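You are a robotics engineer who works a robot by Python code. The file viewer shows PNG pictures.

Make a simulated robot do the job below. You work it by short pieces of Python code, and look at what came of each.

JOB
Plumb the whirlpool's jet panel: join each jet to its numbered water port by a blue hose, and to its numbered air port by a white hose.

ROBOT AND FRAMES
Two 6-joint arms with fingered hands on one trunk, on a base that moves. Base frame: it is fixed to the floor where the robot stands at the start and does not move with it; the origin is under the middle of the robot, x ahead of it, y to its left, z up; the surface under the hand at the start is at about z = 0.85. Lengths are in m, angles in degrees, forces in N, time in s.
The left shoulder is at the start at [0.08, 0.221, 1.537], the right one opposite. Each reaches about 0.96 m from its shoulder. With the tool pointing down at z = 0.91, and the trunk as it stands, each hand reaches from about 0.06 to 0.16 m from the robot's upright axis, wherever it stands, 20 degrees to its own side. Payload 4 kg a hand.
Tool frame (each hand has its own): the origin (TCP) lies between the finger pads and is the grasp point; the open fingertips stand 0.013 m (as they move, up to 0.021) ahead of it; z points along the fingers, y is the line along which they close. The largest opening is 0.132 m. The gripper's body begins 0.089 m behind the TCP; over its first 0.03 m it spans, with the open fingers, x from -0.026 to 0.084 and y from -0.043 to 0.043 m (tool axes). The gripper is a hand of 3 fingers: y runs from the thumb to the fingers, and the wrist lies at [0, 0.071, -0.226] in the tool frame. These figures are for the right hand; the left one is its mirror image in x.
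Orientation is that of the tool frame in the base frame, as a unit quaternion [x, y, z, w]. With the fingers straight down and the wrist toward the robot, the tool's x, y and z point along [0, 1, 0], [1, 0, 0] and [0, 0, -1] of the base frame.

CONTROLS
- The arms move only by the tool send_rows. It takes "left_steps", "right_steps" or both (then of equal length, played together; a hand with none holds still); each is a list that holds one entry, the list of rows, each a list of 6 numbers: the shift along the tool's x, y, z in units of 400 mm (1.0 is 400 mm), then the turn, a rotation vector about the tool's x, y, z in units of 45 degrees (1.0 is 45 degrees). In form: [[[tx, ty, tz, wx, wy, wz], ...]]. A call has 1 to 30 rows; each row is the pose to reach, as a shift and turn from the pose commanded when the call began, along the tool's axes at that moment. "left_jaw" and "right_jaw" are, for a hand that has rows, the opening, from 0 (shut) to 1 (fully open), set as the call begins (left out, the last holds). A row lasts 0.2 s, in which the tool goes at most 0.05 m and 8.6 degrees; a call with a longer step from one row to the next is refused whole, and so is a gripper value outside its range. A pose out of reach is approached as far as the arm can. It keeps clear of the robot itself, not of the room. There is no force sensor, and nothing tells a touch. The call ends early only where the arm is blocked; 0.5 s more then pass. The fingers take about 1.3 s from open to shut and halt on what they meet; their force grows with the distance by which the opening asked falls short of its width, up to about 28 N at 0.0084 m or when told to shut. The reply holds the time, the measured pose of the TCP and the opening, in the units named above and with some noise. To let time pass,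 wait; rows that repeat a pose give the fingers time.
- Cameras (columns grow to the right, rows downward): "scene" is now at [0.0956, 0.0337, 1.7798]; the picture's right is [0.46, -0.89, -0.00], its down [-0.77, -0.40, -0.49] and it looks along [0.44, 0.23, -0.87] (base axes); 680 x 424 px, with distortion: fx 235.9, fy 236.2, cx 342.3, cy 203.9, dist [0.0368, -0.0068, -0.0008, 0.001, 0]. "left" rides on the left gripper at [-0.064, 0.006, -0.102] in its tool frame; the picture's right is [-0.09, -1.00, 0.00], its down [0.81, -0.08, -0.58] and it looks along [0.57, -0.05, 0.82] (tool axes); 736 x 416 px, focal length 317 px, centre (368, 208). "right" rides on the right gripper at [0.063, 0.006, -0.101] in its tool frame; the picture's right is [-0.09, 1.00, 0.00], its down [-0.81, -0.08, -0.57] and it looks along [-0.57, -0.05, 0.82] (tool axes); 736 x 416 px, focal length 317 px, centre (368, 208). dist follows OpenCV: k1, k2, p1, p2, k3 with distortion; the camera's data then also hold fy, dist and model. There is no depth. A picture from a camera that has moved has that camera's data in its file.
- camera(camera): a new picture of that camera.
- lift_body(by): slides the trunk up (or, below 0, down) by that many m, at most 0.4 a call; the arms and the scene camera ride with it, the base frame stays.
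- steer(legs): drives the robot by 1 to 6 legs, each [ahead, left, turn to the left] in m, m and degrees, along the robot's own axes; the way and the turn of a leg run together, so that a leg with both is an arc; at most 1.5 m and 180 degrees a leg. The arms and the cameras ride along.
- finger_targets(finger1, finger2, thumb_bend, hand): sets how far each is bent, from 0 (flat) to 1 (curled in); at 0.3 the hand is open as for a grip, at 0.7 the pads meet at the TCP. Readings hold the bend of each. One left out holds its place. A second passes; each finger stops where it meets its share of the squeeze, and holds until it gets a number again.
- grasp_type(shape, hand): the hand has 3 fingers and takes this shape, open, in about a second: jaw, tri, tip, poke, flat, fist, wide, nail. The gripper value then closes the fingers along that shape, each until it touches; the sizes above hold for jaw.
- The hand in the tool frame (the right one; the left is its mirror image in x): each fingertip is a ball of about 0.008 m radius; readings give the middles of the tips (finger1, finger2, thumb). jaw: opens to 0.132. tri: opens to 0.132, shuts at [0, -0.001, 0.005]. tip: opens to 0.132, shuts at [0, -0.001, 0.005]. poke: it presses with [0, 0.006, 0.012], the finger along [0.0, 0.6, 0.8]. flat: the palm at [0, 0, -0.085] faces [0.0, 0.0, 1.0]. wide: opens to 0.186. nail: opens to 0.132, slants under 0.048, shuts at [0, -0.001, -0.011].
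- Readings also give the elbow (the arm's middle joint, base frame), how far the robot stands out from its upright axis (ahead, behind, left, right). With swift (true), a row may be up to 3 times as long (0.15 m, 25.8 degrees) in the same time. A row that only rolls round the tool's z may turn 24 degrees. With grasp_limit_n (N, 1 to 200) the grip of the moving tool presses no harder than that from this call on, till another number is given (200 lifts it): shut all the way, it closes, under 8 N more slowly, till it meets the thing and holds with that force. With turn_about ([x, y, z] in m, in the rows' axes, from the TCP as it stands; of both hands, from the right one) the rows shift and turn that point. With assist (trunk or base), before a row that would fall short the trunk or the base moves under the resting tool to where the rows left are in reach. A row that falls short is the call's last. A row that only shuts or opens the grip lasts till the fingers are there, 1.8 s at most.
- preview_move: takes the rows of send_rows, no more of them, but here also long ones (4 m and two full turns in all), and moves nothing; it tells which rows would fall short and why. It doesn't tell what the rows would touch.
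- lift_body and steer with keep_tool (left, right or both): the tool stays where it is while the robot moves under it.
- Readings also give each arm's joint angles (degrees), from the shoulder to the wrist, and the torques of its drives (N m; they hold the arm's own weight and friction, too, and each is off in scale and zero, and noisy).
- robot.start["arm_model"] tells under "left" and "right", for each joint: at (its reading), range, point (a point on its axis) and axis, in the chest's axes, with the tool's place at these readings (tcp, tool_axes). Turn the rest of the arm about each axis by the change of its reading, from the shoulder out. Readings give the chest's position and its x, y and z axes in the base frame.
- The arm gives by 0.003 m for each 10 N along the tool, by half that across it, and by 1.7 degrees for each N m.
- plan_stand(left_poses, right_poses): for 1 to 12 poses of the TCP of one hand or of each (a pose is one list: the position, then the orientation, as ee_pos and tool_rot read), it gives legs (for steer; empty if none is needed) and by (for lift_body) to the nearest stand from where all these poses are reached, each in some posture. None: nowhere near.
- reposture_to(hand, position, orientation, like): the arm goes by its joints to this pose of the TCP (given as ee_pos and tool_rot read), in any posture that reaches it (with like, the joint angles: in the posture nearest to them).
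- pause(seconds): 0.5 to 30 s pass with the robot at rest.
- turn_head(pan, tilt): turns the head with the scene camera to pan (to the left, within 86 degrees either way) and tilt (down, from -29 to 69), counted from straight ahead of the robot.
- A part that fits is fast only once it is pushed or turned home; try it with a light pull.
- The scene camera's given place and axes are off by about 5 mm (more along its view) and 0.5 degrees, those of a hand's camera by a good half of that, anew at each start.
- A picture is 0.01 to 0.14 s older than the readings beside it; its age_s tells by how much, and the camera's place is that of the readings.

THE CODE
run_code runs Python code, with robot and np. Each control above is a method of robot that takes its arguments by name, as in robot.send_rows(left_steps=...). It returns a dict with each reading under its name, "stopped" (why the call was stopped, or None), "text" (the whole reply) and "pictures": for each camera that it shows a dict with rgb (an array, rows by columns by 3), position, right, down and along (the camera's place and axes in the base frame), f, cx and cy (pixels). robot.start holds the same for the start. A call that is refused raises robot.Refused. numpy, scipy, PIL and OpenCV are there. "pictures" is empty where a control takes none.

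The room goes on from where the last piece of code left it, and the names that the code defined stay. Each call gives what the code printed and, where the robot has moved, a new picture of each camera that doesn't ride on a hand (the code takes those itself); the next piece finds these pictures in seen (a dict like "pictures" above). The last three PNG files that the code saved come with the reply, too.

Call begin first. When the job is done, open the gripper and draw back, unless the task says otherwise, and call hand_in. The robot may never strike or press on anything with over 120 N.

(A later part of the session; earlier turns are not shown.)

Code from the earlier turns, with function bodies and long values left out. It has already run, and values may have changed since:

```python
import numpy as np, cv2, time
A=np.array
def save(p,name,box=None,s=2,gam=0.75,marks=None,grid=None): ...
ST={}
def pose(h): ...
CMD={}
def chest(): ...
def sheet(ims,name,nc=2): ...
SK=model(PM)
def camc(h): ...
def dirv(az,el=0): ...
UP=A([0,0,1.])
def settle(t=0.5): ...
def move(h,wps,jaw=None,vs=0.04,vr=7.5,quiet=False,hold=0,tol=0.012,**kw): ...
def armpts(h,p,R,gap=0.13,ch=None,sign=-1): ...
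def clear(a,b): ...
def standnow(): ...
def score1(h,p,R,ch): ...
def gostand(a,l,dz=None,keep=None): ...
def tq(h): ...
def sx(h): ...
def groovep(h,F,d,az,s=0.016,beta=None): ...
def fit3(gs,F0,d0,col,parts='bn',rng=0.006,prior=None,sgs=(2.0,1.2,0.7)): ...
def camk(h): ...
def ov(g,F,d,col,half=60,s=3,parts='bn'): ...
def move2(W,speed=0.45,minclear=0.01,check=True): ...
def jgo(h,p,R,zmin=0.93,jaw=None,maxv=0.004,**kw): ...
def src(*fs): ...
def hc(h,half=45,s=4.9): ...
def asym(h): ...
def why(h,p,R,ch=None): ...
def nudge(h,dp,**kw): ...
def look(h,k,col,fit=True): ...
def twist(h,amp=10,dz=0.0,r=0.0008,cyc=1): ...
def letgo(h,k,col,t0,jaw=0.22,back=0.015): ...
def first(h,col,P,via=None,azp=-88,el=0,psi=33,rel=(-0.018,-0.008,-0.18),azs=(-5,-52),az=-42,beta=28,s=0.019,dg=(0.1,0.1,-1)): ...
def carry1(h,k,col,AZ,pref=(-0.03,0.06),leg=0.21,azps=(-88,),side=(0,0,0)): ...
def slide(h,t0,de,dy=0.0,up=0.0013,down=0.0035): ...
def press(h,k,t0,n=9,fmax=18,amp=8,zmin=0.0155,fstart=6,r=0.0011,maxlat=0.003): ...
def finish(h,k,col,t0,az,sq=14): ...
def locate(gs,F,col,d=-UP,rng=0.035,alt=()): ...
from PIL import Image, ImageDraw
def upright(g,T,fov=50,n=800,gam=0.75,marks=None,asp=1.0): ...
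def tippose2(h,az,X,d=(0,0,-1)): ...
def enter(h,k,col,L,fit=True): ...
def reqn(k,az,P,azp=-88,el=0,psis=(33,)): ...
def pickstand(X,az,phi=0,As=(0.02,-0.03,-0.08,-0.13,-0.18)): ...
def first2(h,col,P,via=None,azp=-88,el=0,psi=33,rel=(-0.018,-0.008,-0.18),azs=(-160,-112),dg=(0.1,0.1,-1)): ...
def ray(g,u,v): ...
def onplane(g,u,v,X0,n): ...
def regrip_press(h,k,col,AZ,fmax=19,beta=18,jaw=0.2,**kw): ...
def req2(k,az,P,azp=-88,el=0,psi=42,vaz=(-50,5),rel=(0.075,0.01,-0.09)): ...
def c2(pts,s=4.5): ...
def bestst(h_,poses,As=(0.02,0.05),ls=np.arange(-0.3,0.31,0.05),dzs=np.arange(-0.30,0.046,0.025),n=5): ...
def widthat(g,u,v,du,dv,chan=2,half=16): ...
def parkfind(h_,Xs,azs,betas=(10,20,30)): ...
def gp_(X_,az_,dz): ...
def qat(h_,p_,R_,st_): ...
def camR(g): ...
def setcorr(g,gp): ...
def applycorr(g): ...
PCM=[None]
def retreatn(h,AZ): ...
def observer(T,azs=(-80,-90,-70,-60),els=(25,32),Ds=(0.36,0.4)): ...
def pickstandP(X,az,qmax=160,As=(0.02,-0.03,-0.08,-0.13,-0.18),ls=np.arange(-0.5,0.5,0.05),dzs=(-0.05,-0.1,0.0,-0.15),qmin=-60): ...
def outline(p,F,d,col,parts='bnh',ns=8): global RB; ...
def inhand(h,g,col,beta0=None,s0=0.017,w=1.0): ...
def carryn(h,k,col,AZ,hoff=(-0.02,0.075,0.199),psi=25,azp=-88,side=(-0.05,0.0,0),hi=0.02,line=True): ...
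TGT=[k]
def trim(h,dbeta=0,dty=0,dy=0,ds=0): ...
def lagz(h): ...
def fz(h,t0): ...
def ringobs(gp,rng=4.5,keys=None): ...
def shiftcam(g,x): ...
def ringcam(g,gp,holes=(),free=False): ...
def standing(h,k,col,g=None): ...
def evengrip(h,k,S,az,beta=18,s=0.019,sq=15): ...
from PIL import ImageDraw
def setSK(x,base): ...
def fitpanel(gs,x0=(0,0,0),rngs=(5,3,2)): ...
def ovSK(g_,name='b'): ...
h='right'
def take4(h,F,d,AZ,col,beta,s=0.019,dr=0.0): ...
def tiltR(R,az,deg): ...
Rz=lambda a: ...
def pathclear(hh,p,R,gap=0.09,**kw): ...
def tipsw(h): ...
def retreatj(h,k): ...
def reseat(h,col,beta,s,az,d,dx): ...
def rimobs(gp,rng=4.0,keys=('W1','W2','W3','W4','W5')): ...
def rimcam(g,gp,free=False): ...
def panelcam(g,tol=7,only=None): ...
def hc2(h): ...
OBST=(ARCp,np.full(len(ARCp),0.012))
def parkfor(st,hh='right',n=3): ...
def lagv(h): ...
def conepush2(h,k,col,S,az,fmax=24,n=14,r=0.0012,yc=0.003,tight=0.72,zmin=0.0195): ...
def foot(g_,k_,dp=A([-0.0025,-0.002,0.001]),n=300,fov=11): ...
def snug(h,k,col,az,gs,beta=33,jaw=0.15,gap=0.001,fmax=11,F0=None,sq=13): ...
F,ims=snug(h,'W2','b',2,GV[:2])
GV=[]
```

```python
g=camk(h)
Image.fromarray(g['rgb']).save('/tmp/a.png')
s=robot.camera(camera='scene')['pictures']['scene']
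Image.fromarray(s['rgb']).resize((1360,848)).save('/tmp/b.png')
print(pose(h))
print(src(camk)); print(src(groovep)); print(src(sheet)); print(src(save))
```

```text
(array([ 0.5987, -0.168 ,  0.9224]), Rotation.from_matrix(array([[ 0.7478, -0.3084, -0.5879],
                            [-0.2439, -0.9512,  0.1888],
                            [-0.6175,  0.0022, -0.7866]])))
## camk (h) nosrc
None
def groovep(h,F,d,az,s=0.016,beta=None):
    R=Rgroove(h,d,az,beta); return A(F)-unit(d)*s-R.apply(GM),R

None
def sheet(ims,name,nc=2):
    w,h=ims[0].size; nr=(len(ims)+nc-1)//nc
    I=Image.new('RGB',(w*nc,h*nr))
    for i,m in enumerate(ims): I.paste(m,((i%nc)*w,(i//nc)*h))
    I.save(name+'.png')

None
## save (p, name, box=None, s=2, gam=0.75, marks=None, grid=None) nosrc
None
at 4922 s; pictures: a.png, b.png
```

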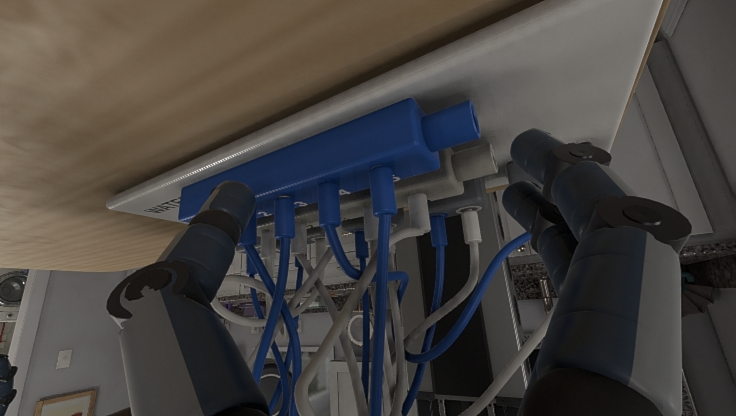

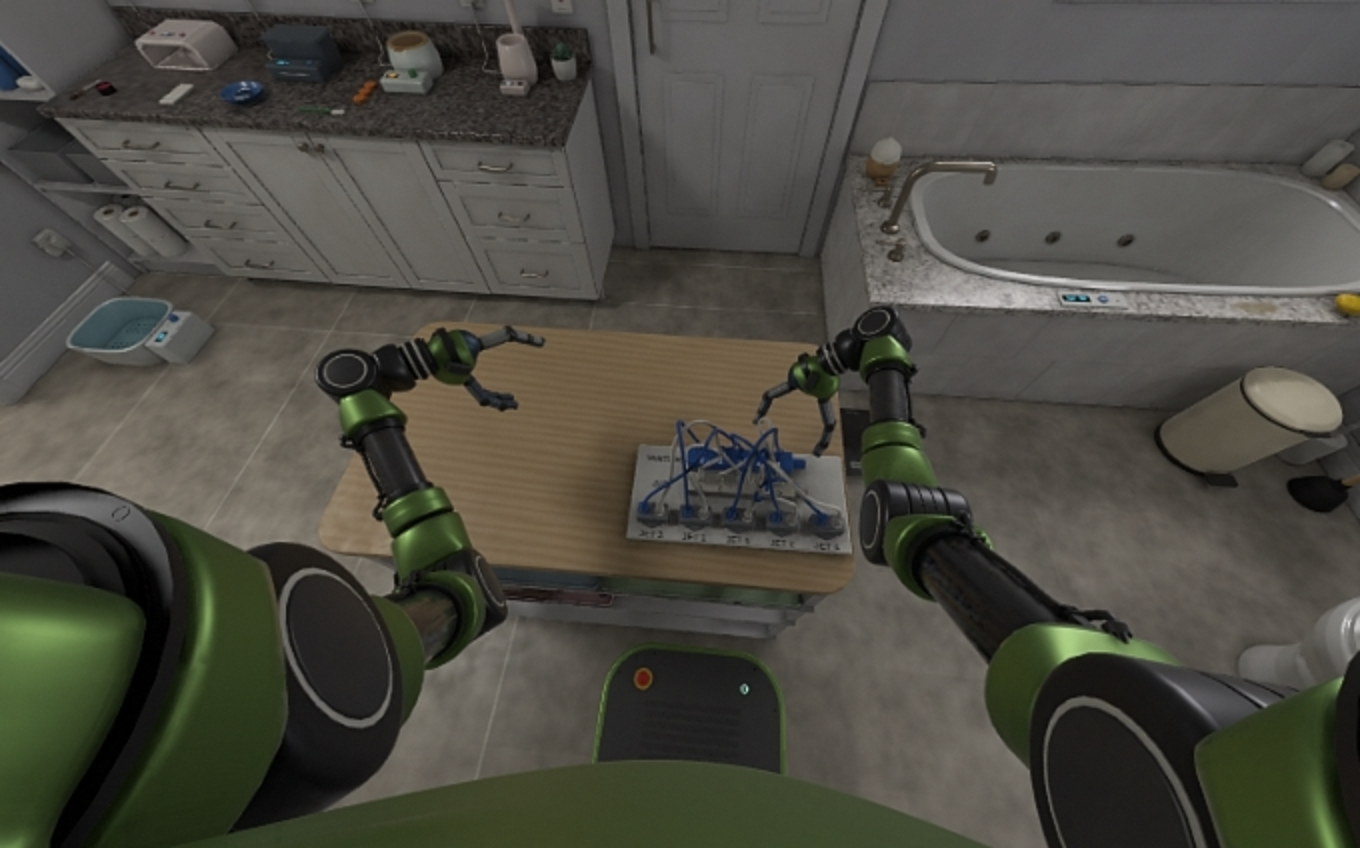

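```python
ims=[]
for k in ['W1','W2','W3','W4','W5']:
    for gg in GV:
        ims.append(foot(gg,k,n=260))
sheet(ims,'/tmp/a',nc=4)
print([A(gg['position']).round(3) for gg in GV])
```

```text
[array([ 0.719, -0.062,  0.969]), array([ 0.719, -0.107,  0.969]), array([ 0.718, -0.156,  0.969]), array([ 0.715, -0.209,  0.969])]
at 4922 s; pictures: a.png
```

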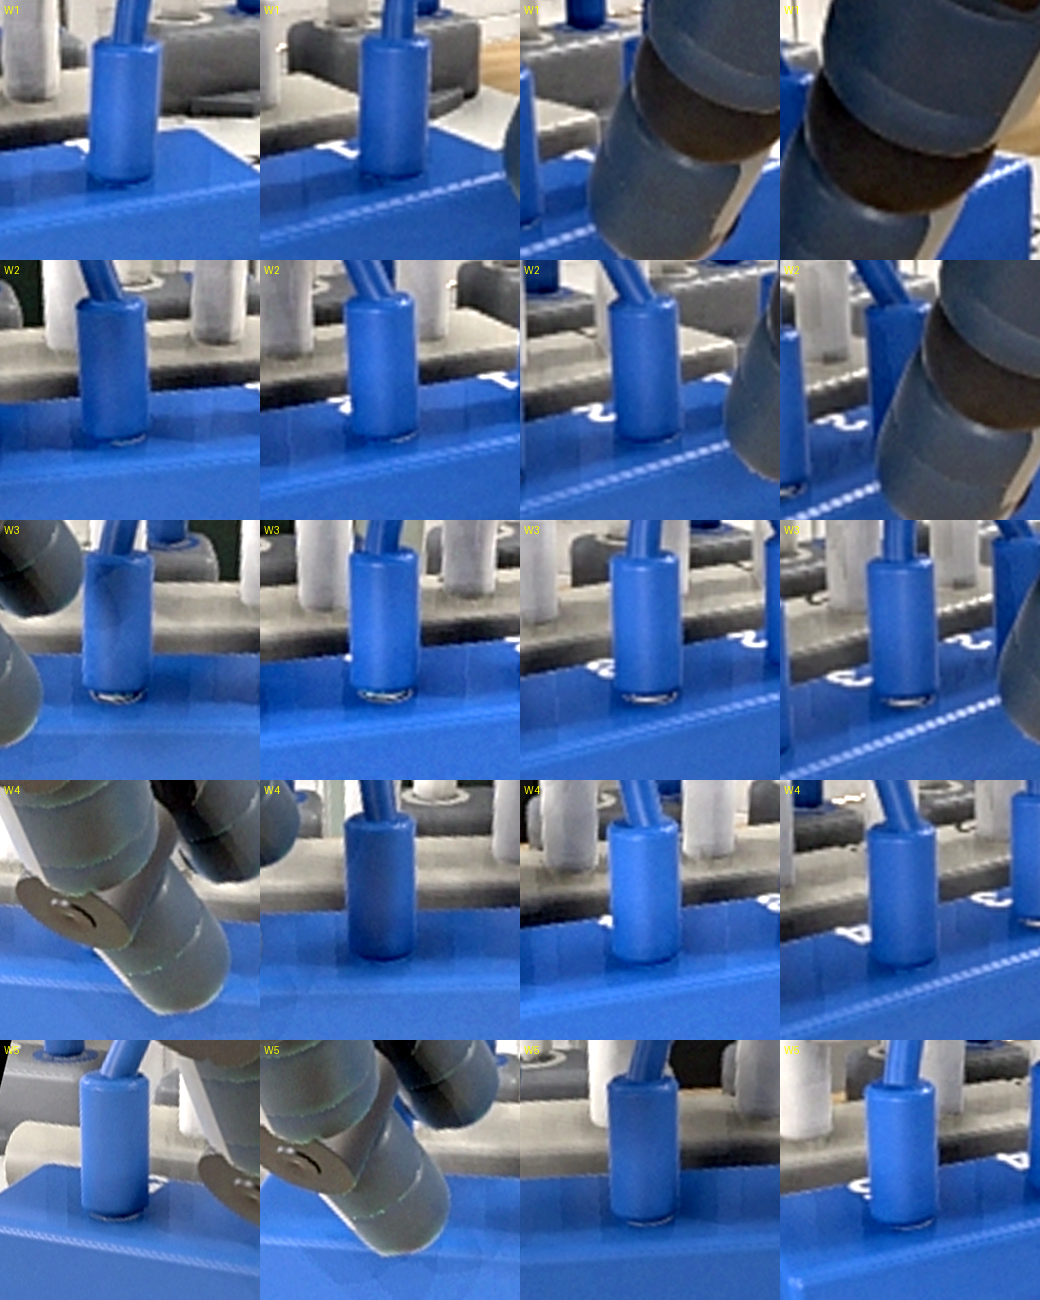

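```python
for az in (-10,2,8,15):
    for beta in (33,36,38,40):
        p,R=groovep(h,SK['W3'],-UP,az,s=0.019,beta=beta)
        print(az,beta,round(score1(h,p,R,chest()),1),round(score1(h,p+dirv(az)*0.035+UP*0.01,R,chest()),1))
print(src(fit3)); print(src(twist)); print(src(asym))
```

```text
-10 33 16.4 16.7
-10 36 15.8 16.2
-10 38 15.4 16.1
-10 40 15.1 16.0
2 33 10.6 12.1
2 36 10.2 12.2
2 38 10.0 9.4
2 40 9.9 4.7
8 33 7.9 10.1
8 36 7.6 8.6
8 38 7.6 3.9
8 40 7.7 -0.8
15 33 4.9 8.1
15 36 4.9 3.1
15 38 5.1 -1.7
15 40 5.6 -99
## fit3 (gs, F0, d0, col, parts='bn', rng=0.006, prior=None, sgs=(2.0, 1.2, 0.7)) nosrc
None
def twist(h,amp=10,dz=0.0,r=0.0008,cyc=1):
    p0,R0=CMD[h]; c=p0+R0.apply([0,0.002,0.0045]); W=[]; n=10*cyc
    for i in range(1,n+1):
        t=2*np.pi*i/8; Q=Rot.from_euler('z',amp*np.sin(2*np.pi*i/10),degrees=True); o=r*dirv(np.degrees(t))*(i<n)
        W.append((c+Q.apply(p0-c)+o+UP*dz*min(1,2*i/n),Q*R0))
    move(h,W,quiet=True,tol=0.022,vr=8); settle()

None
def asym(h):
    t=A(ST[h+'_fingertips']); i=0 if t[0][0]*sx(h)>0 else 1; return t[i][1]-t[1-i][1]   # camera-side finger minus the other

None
at 4922 s; pictures: none, as the robot has not moved
```

```python
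az=0;beta=38;k='W3'
p,R=groovep(h,SK[k]+A([0.003,0.002,0]),-UP,az,s=0.019,beta=beta)
# first back off a little, then sideways
p0,R0=CMD[h]
print(p0, p+dirv(az)*0.035+UP*0.01, tipsw(h))
move2({h:(p+dirv(az)*0.040+UP*0.01,R)},speed=0.3); settle(0.6)
move(h,CMD[h],jaw=0.15,hold=5,quiet=True,grasp_limit_n=200); settle(0.7)
g=camk(h); Image.fromarray(g['rgb'][::-1,::-1]).resize((1472,832)).save('/tmp/a.png'); print(lagv(h),tipsw(h))
```

```text
[ 0.5984 -0.169   0.9247] [ 0.589  -0.0832  0.9293] [[ 0.5859 -0.2285  0.9104]
 [ 0.5685 -0.2225  0.9254]
 [ 0.6156 -0.1082  0.9188]]
[-0.   1.6 -0.6] [[ 0.6007 -0.0997  0.9174]
 [ 0.5811 -0.0976  0.9322]
 [ 0.5924 -0.0626  0.9261]]
at 4928 s; pictures: scene, a.png
```

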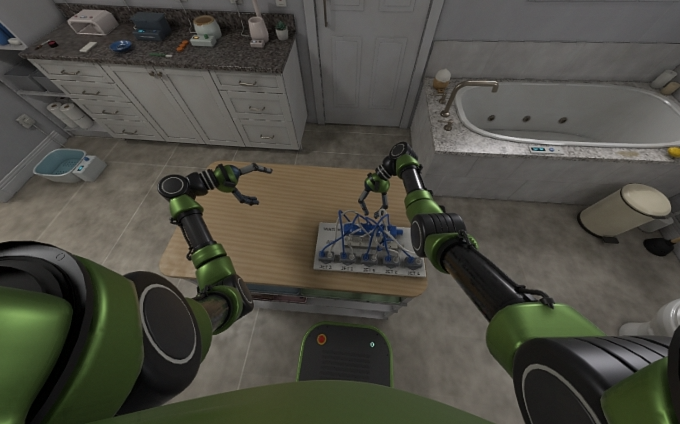

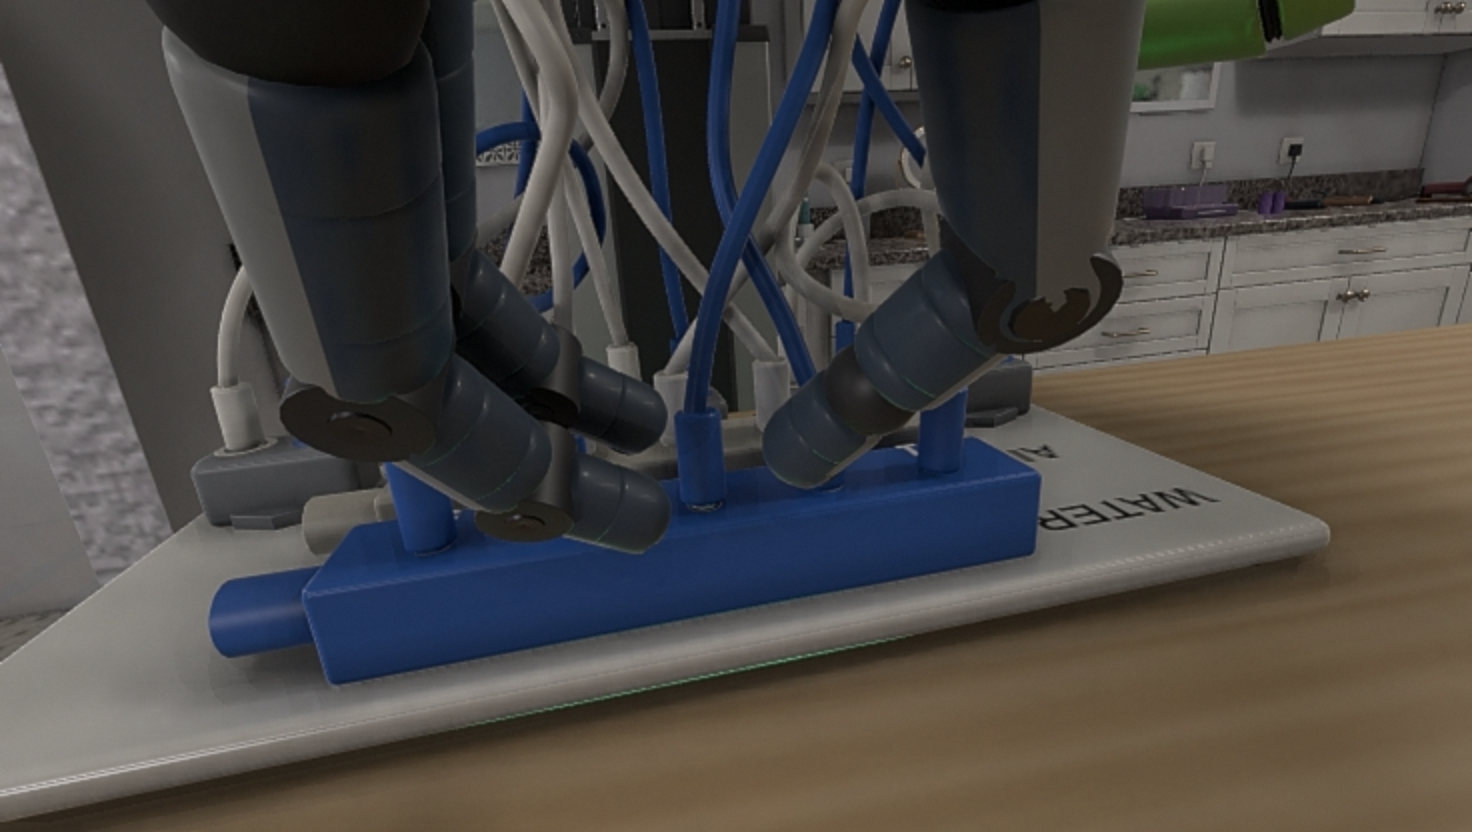

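```python
F,ims=snug(h,'W3','b',2,GV[:3],beta=38,gap=0.0014)
sheet([i.convert('RGB').resize((330,330)) for i in ims],'/tmp/a',nc=3)
g=camk(h); Image.fromarray(g['rgb'][::-1,::-1]).resize((1472,832)).save('/tmp/b.png')
```

```text
fit [1.  0.8 2.2] [-0.22  0.02 -0.98] sc 0.34
lag [ 1.9  1.6 -0.3]
grip [[0.0115, 0.0112, 0.0067], [-0.0121, 0.0106, 0.0058], [0.0, -0.0113, 0.0051]] asym 0.6
5(-1,0)z24 6(-1,1)z21 12(-0,0)z21 [[0.0119, 0.0108, 0.0056], [-0.0119, 0.0088, 0.0046], [-0.0002, -0.0093, 0.004]]
at 4952 s; pictures: scene, a.png, b.png
```

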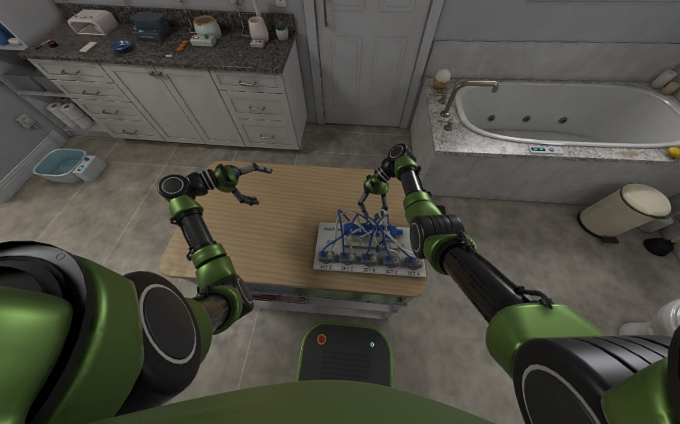

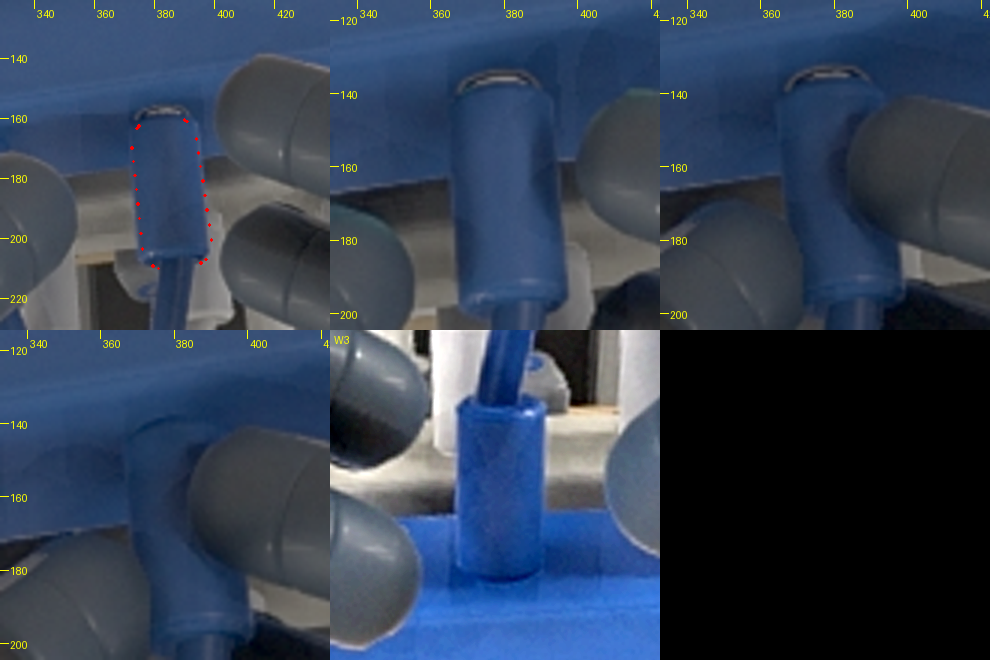

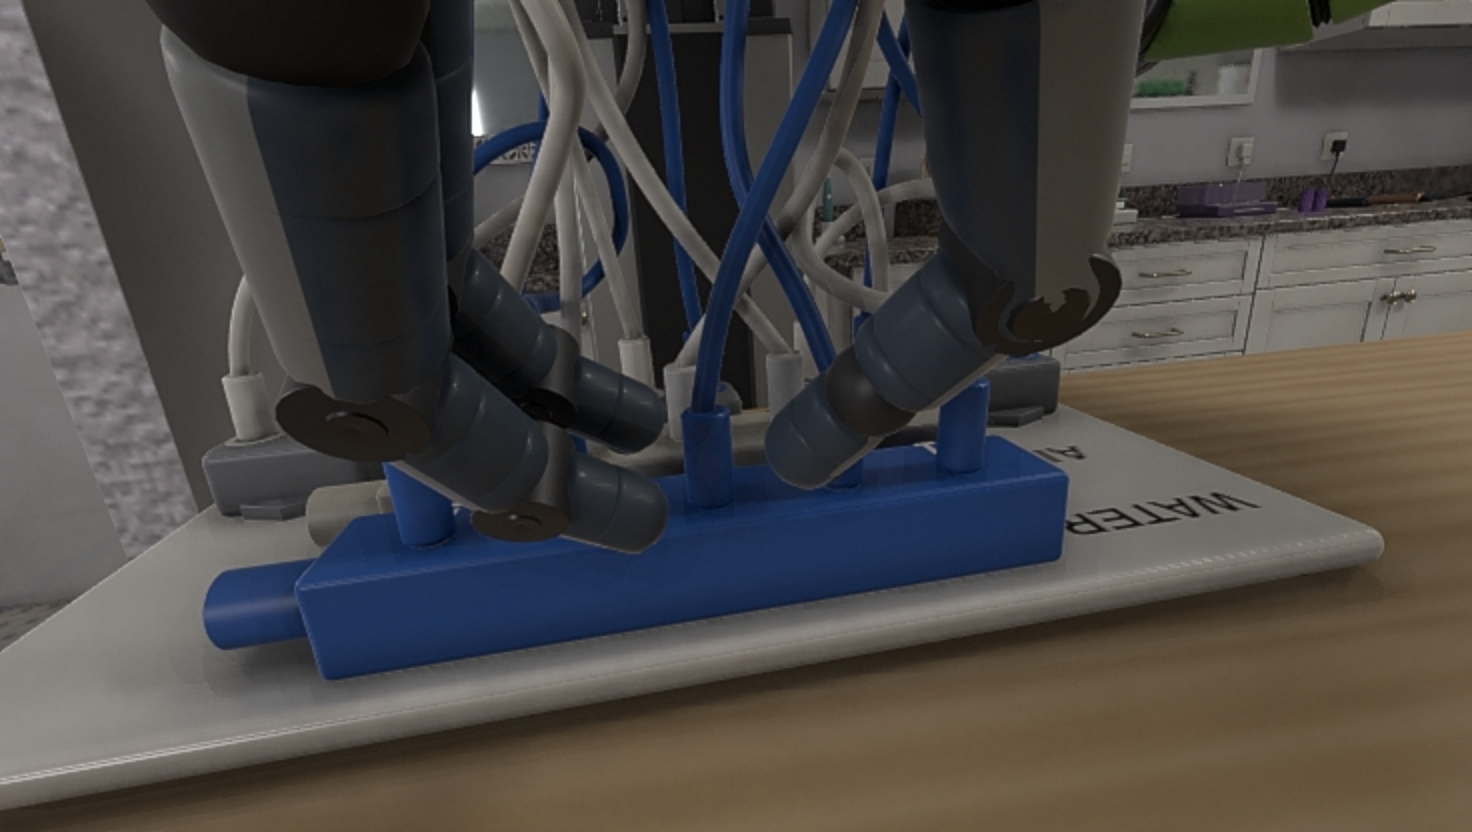

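```python
GV2=[]
p,R=groovep(h,A([0.592,-0.085,0.905]),-UP,-5,s=0.019,beta=38)
print(CMD[h][0],p,score1(h,p,R,chest()))
move2({h:(p,R)},speed=0.3); settle(0.5)
move(h,CMD[h],jaw=0.8,hold=6,quiet=True,grasp_limit_n=200)
for y,az in [(-0.04,-3),(-0.085,-5),(-0.13,-12),(-0.17,-18)]:
    p,R=groovep(h,A([0.595,y,0.905]),-UP,az,s=0.019,beta=38); sc=score1(h,p,R,chest()); print(y,round(sc,1))
    if sc<0: continue
    move2({h:(p,R)},speed=0.3); settle(0.7); GV2.append(camk(h))
ims=[]
for k in ['W1','W2','W3','W4','W5']:
    for gg in GV2: ims.append(foot(gg,k,n=260))
sheet(ims,'/tmp/a',nc=len(GV2))
ims=[]
for k in ['A1','A2','A3','A4','A5']:
    for gg in GV2: ims.append(foot(gg,k,n=260))
sheet(ims,'/tmp/b',nc=len(GV2))
```

```text
[ 0.5869 -0.0831  0.926 ] [ 0.5951 -0.0833  0.9277] 11.588234866502622
-0.04 1.8
-0.085 10.2
-0.13 14.6
-0.17 13.8
at 4966 s; pictures: scene, a.png, b.png
```

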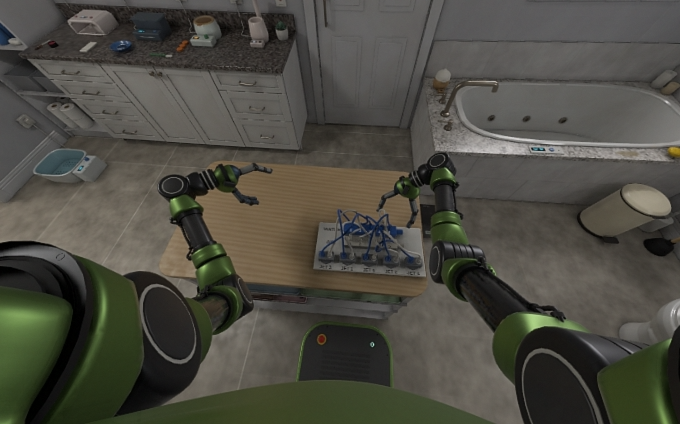

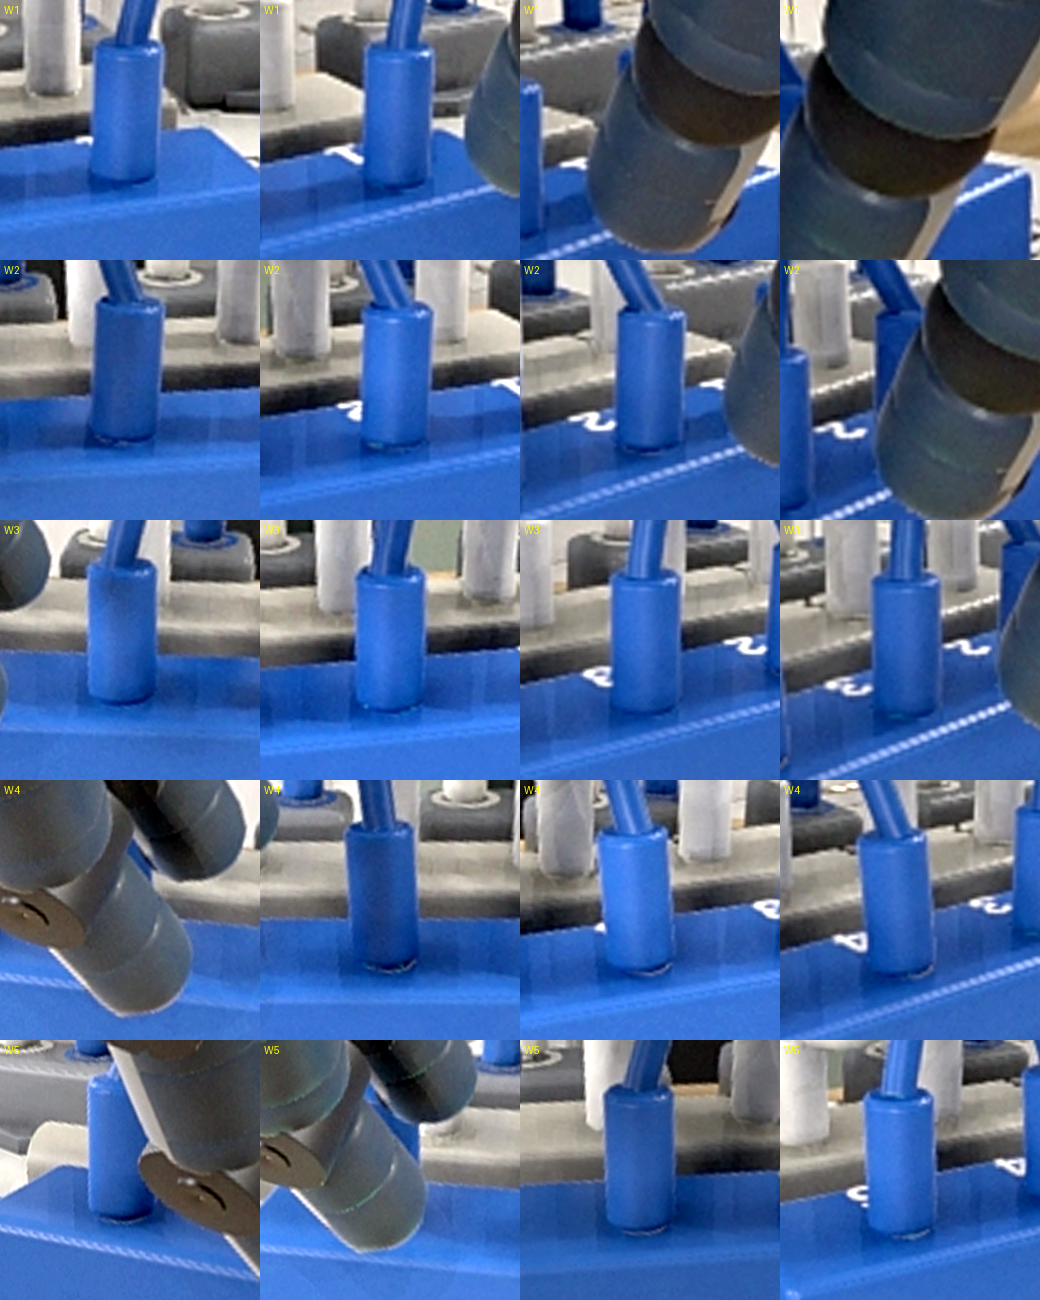

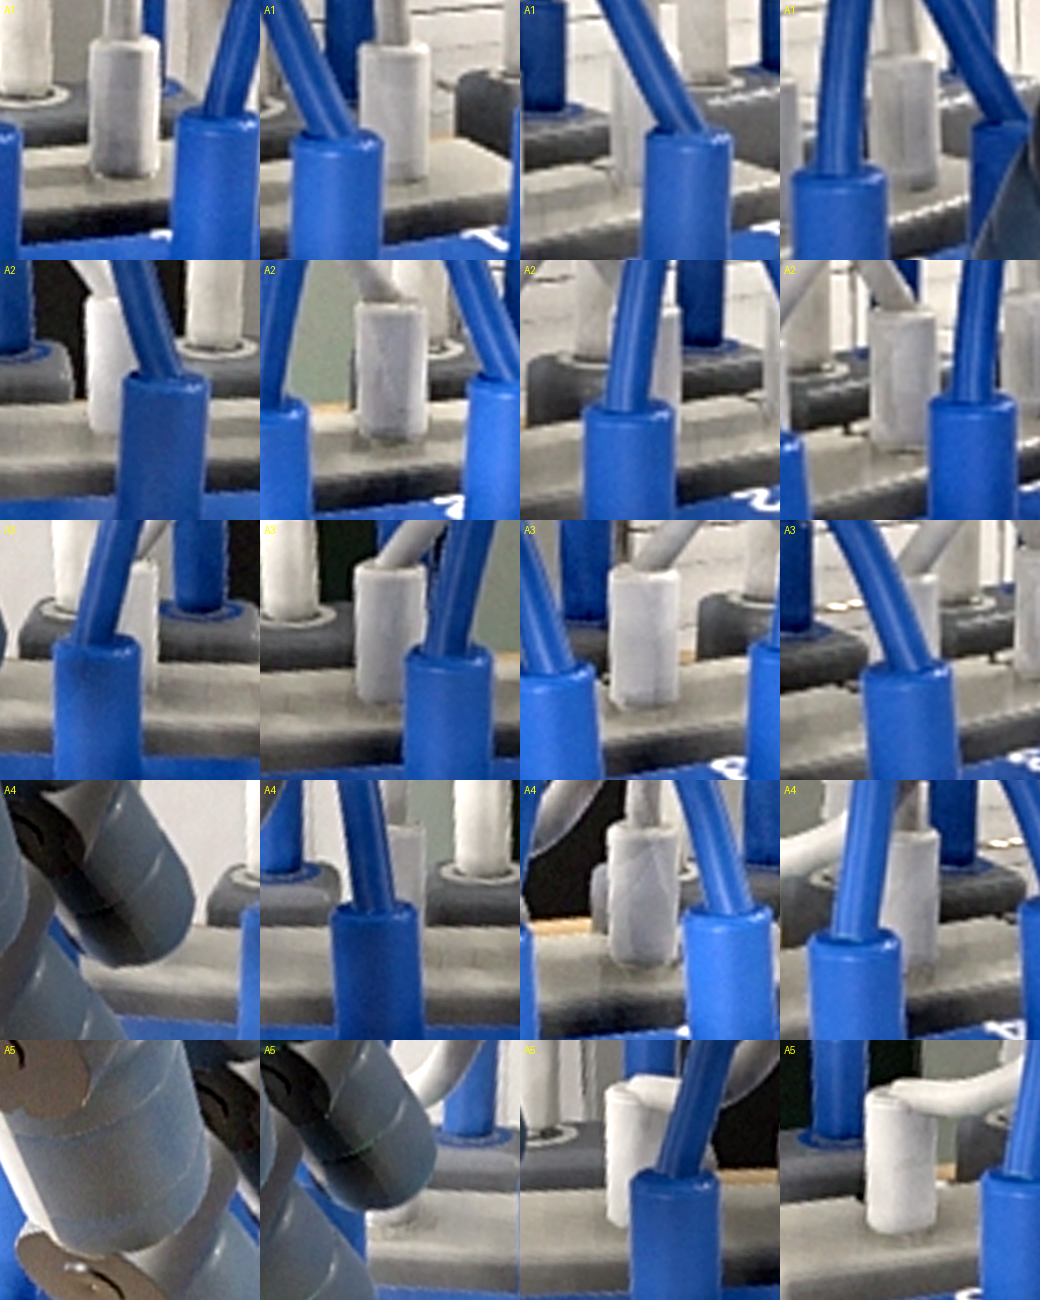

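```python
W=[]
for X,az,b in [((0.605,-0.18,0.93),-20,32),((0.615,-0.21,0.99),-28,25),((0.60,-0.28,1.07),-45,22),((0.55,-0.36,1.12),-70,22)]:
    p,R=groovep(h,A(X),-UP,az,s=0.019,beta=b); print(X,round(score1(h,p,R,chest()),1),round(clear(armpts(h,p,R,0.11),OBST),3)); W.append((p,R))
print(round(clear(armpts(h,*CMD[h],0.11),OBST),3), standnow())
```

```text
(0.605, -0.18, 0.93) 13.0 0.059
(0.615, -0.21, 0.99) 10.9 0.069
(0.6, -0.28, 1.07) 6.1 0.108
(0.55, -0.36, 1.12) -0.6 0.152
0.056 (np.float64(0.02075045391694478), np.float64(-0.09695704544921298), -0.0795999999999999, 7.2)
at 4966 s; pictures: none, as the robot has not moved
```

```python
move2({h:W[:3]},speed=0.4); settle(0.6); print(lagv(h))
gostand(0.021,-0.097,0.044); print(standnow(), pose(h)[0], pose('left')[0])
g=camk(h); Image.fromarray(g['rgb'][::-1,::-1]).resize((1472,832)).save('/tmp/a.png')
```

```text
[-0.4 -0.1  1. ]
stand [ 0.021 -0.097  0.043  7.2  ]
(np.float64(0.02075045391694478), np.float64(-0.09695704544921298), 0.04299999999999993, 7.2) [ 0.601  -0.2796  1.2169] [0.5563 0.3129 1.1654]
at 4973 s; pictures: scene, a.png
```

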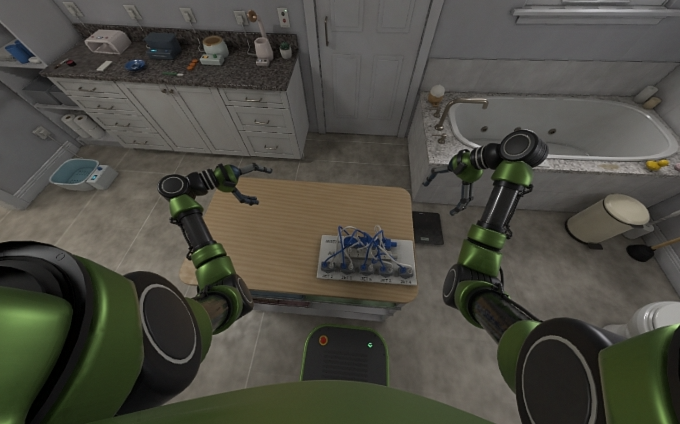

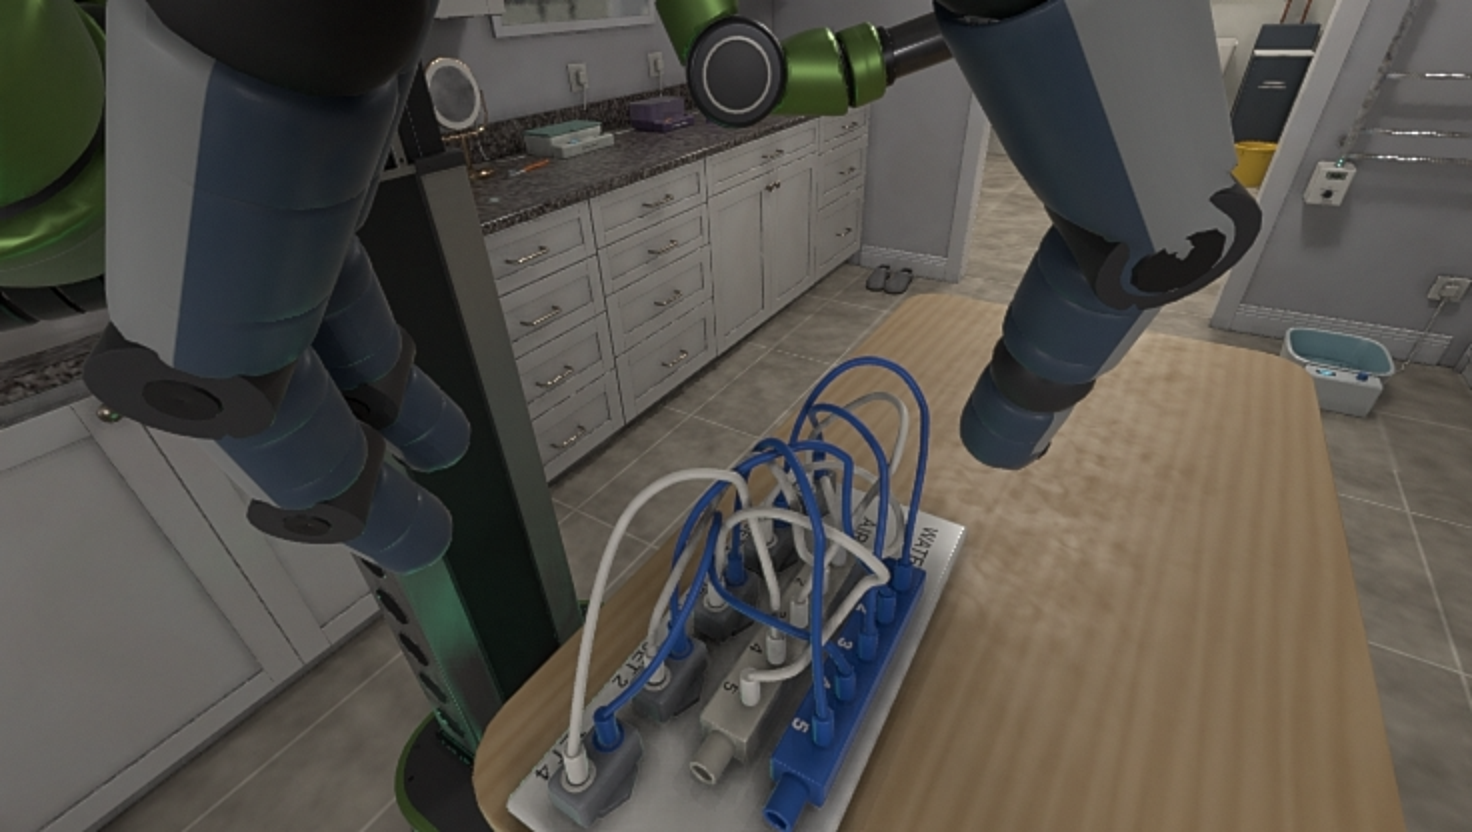

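```python
gostand(-0.18,-0.075,0.044); print(standnow(), pose(h)[0], pose('left')[0])
for X,az,b in [((0.31,-0.32,1.19),-135,25),((0.31,-0.34,1.17),-130,25),((0.33,-0.36,1.19),-120,25)]:
    p,R=groovep(h,A(X),-UP,az,beta=b); print(X,round(score1(h,p,R,chest()),1),pathclear(h,p,R))
```

```text
stand [-0.174 -0.077  0.043  7.3  ]
(np.float64(-0.17405121355896666), np.float64(-0.07663488147476306), 0.043300000000000116, 7.3) [ 0.3987 -0.2805  1.2171] [0.3519 0.3097 1.1644]
(0.31, -0.32, 1.19) 4.5 (4, 3, array([  15.,   -8.,  143.,   -8.,  -89., -136.]), np.float64(0.127))
(0.31, -0.34, 1.17) 7.6 (6, 3, array([  21.,   -9.,  139.,    0.,  -84., -144.]), np.float64(0.127))
(0.33, -0.36, 1.19) 11.4 (6, 3, array([  27.,   -2.,  136.,   12.,  -89., -156.]), np.float64(0.131))
at 4976 s; pictures: scene
```

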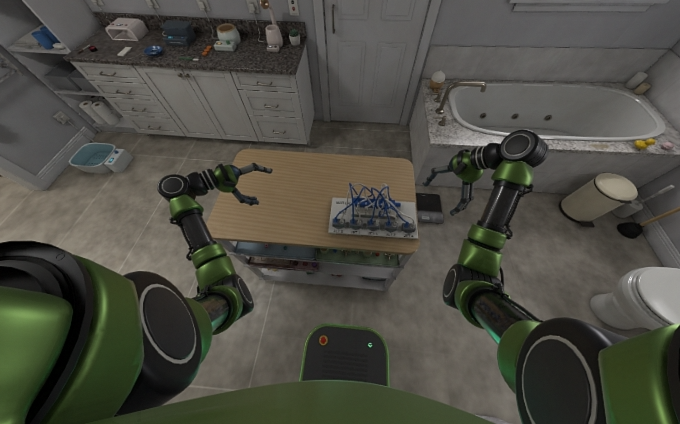

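```python
p,R=groovep(h,A((0.31,-0.34,1.17)),-UP,-130,beta=25)
jgo(h,p,R); settle(0.5)
gostand(-0.174,-0.077,-0.054); print(standnow(), pose(h)[0], pose('left')[0])
for y in (-0.30,-0.25,-0.2,-0.15,-0.1,-0.05,0,0.05):
    row=[]
    for az in (-126,-140,-155,-172):
        for b in (30,40):
            x=0.42-0.143*(y+0.04)-0.045
            p,R=groovep(h,A((x,y-0.02,0.91)),-UP,az,s=0.019,beta=b); row.append('%5.0f'%score1(h,p,R,chest()))
    print(y,' '.join(row))
```

```text
stand [-0.174 -0.077 -0.054  7.3  ]
(np.float64(-0.17405121355896666), np.float64(-0.07663488147476306), -0.05360000000000009, 7.3) [ 0.3127 -0.3422  1.0932] [0.3519 0.3111 1.0692]
-0.3    21    19    19    16    19    14    21    15
-0.25    19    16    18    14    18    13    21    16
-0.2    18    15    18    13    19    14    22    17
-0.15    19    15    19    14    21    15    25    20
-0.1    20    16    21    16    23    18    20    18
-0.05    22    18    22    19    18    17    15    12
0    20    21    16    16    12    10    10     7
0.05    14    15    10    10     7     5     5     2
at 4996 s; pictures: scene
```

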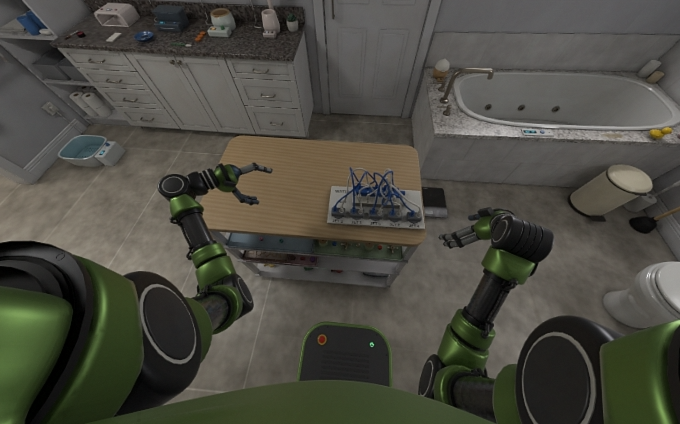

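```python
def jview(y,az=-168,b=40,back=0.058,z=0.905):
    x=0.4202-0.143*(y+0.0411)-back
    return groovep(h,A((x,y,z)),-UP,az,s=0.019,beta=b)
ys=[-0.275,-0.2,-0.12,-0.045,0.03]
for y in ys:
    p,R=jview(y); print(y,round(score1(h,p,R,chest()),1),round(clear(armpts(h,p,R,0.11),OBST),3))
p,R=jview(-0.30,az=-160,back=0.09,z=0.97); print(pathclear(h,p,R))
move2({h:[(p,R)]},speed=0.5); settle(0.5)
NV=[]
for y in ys:
    p,R=jview(y)
    if score1(h,p,R,chest())<2: p,R=jview(y,az=-155)
    move2({h:(p,R)},speed=0.3); settle(0.8); NV.append(camk(h)); print(lagv(h))
sheet([Image.fromarray(gg['rgb'][::-1,::-1]) for gg in NV],'/tmp/a',nc=2)
ims=[]
for i,j in enumerate(['J4','J2','J5','J1','J3']):
    for c in 'bw': ims.append(foot(NV[i],j+c,dp=A([0,0,0.]),n=300))
sheet(ims,'/tmp/b',nc=4)
```

```text
-0.275 13.4 0.08
-0.2 15.7 0.05
-0.12 18.4 0.067
-0.045 9.1 0.056
0.03 1.8 0.092
(9, 7, array([  3., -17., 122., -34., -62., -86.]), np.float64(0.075))
[-0.9 -1.1  0.4]
[-1.2 -2.7 -1.8]
[-2.6 -0.8 -1.7]
[-1.9  0.7 -0.7]
[-0.1 -0.  -3.2]
at 5015 s; pictures: scene, a.png, b.png
```

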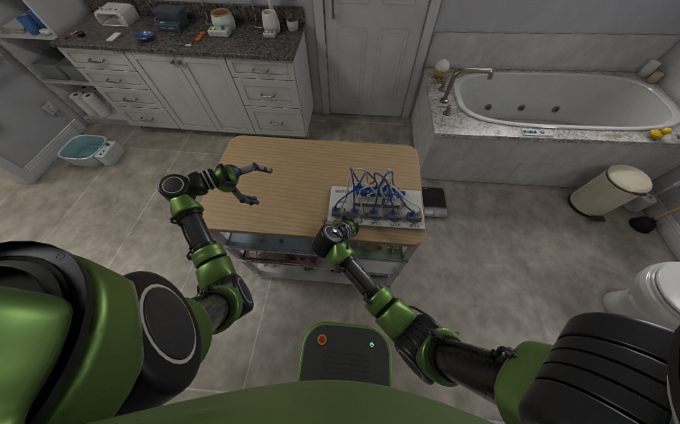

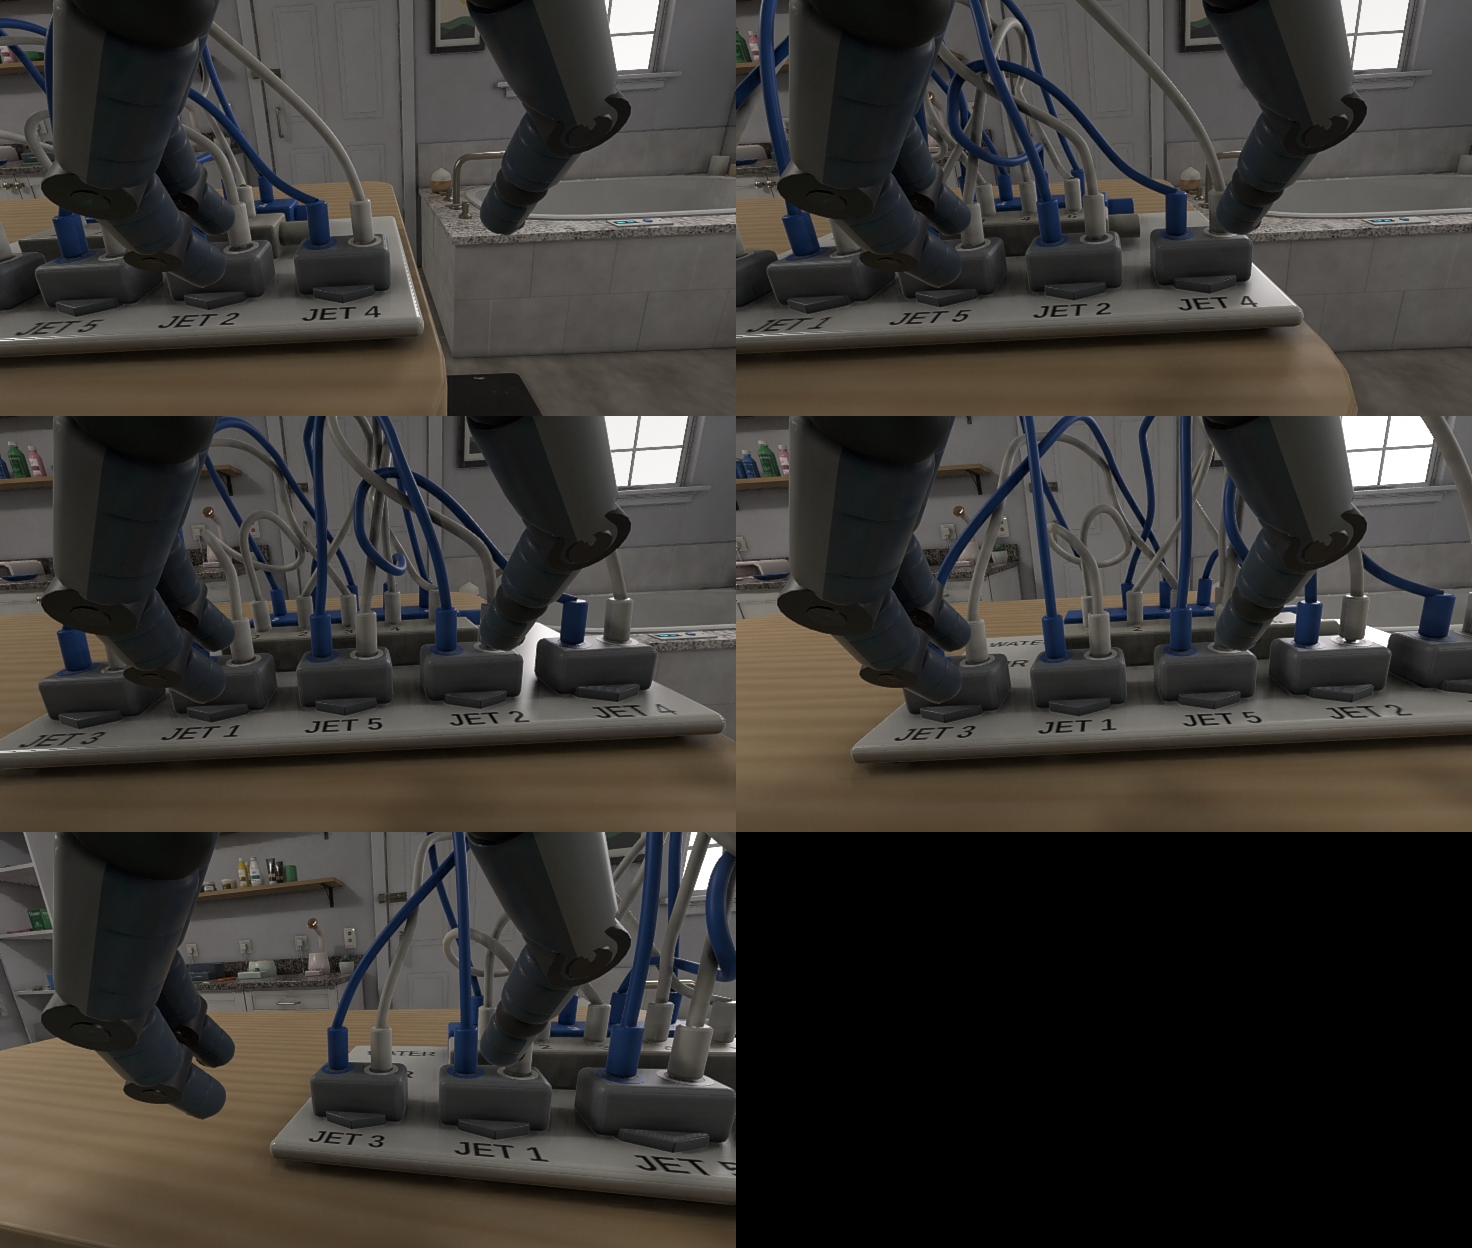

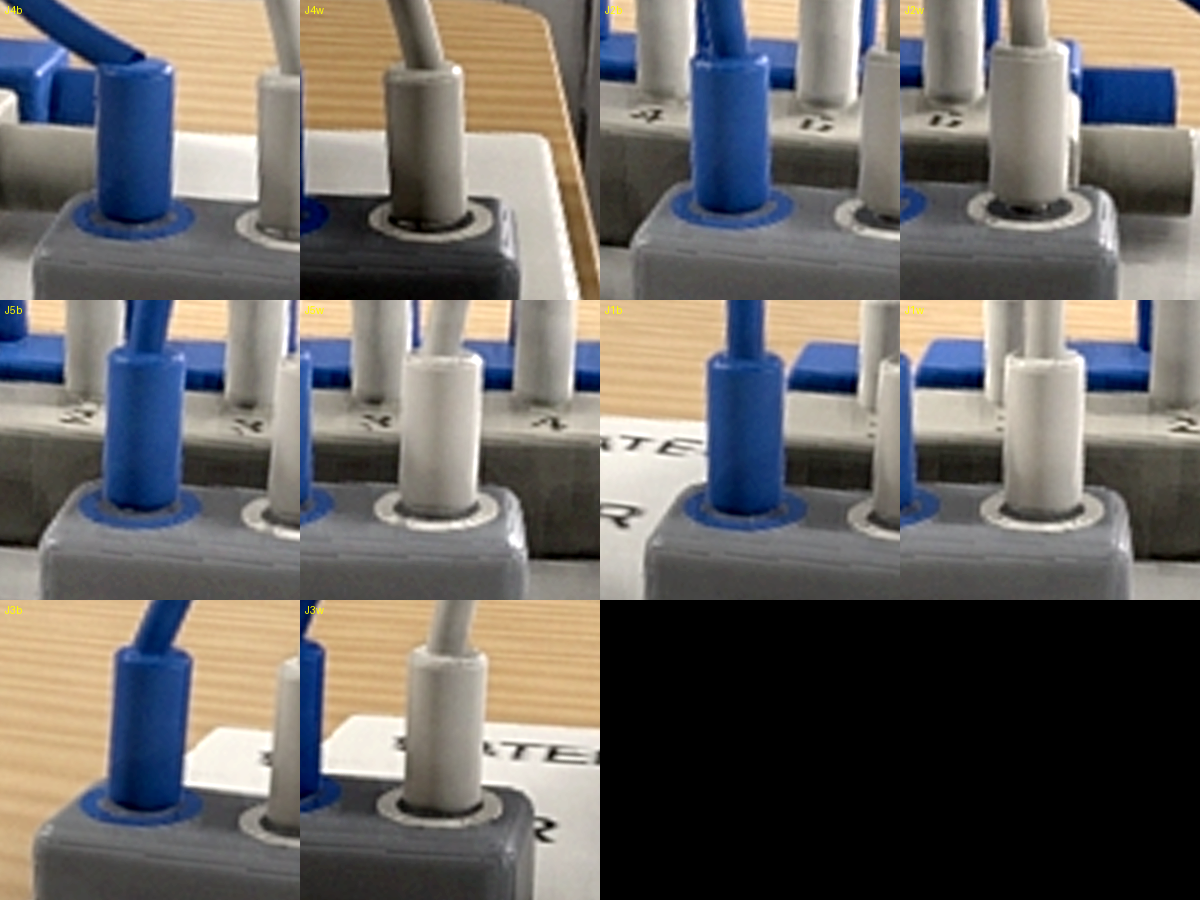

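```python
k='J2w'; AZ=-126
W=[jview(-0.045,az=-155,back=0.07,z=0.92),jview(-0.14,az=-145,back=0.075,z=0.93),jview(-0.225,az=-130,back=0.07,z=0.93)]
for p,R in W: print(round(score1(h,p,R,chest()),1),round(clear(armpts(h,p,R,0.11),OBST),3))
move2({h:W},speed=0.4); settle(0.5)
move(h,CMD[h],jaw=0.2,hold=6,quiet=True,grasp_limit_n=200); settle(0.6)
TGT[0]=k; PCM[0]=None
S=standing(h,k,'w'); S['im'].save('/tmp/b.png')
g=camk(h); Image.fromarray(g['rgb'][::-1,::-1]).resize((1472,832)).save('/tmp/a.png'); print(tipsw(h))
for beta in (18,25,32):
    p,R=groovep(h,SK[k]+UP*0.002,-UP,AZ,s=0.019,beta=beta); print(beta,p,round(score1(h,p,R,chest()),1))
```

```text
11.1 0.046
12.0 0.062
11.2 0.051
standing J2w n=0 r=30 gap 2.2 mm tilt [1.4 1.2] off [ 0.2 -0.2] sc 0.34
[[ 0.356  -0.2201  0.9407]
 [ 0.3674 -0.2071  0.9563]
 [ 0.3945 -0.2414  0.9499]]
18 [ 0.443  -0.198   0.9231] 30.7
25 [ 0.4427 -0.1984  0.9229] 27.6
32 [ 0.4424 -0.1988  0.9226] 24.8
at 5024 s; pictures: scene, b.png, a.png
```

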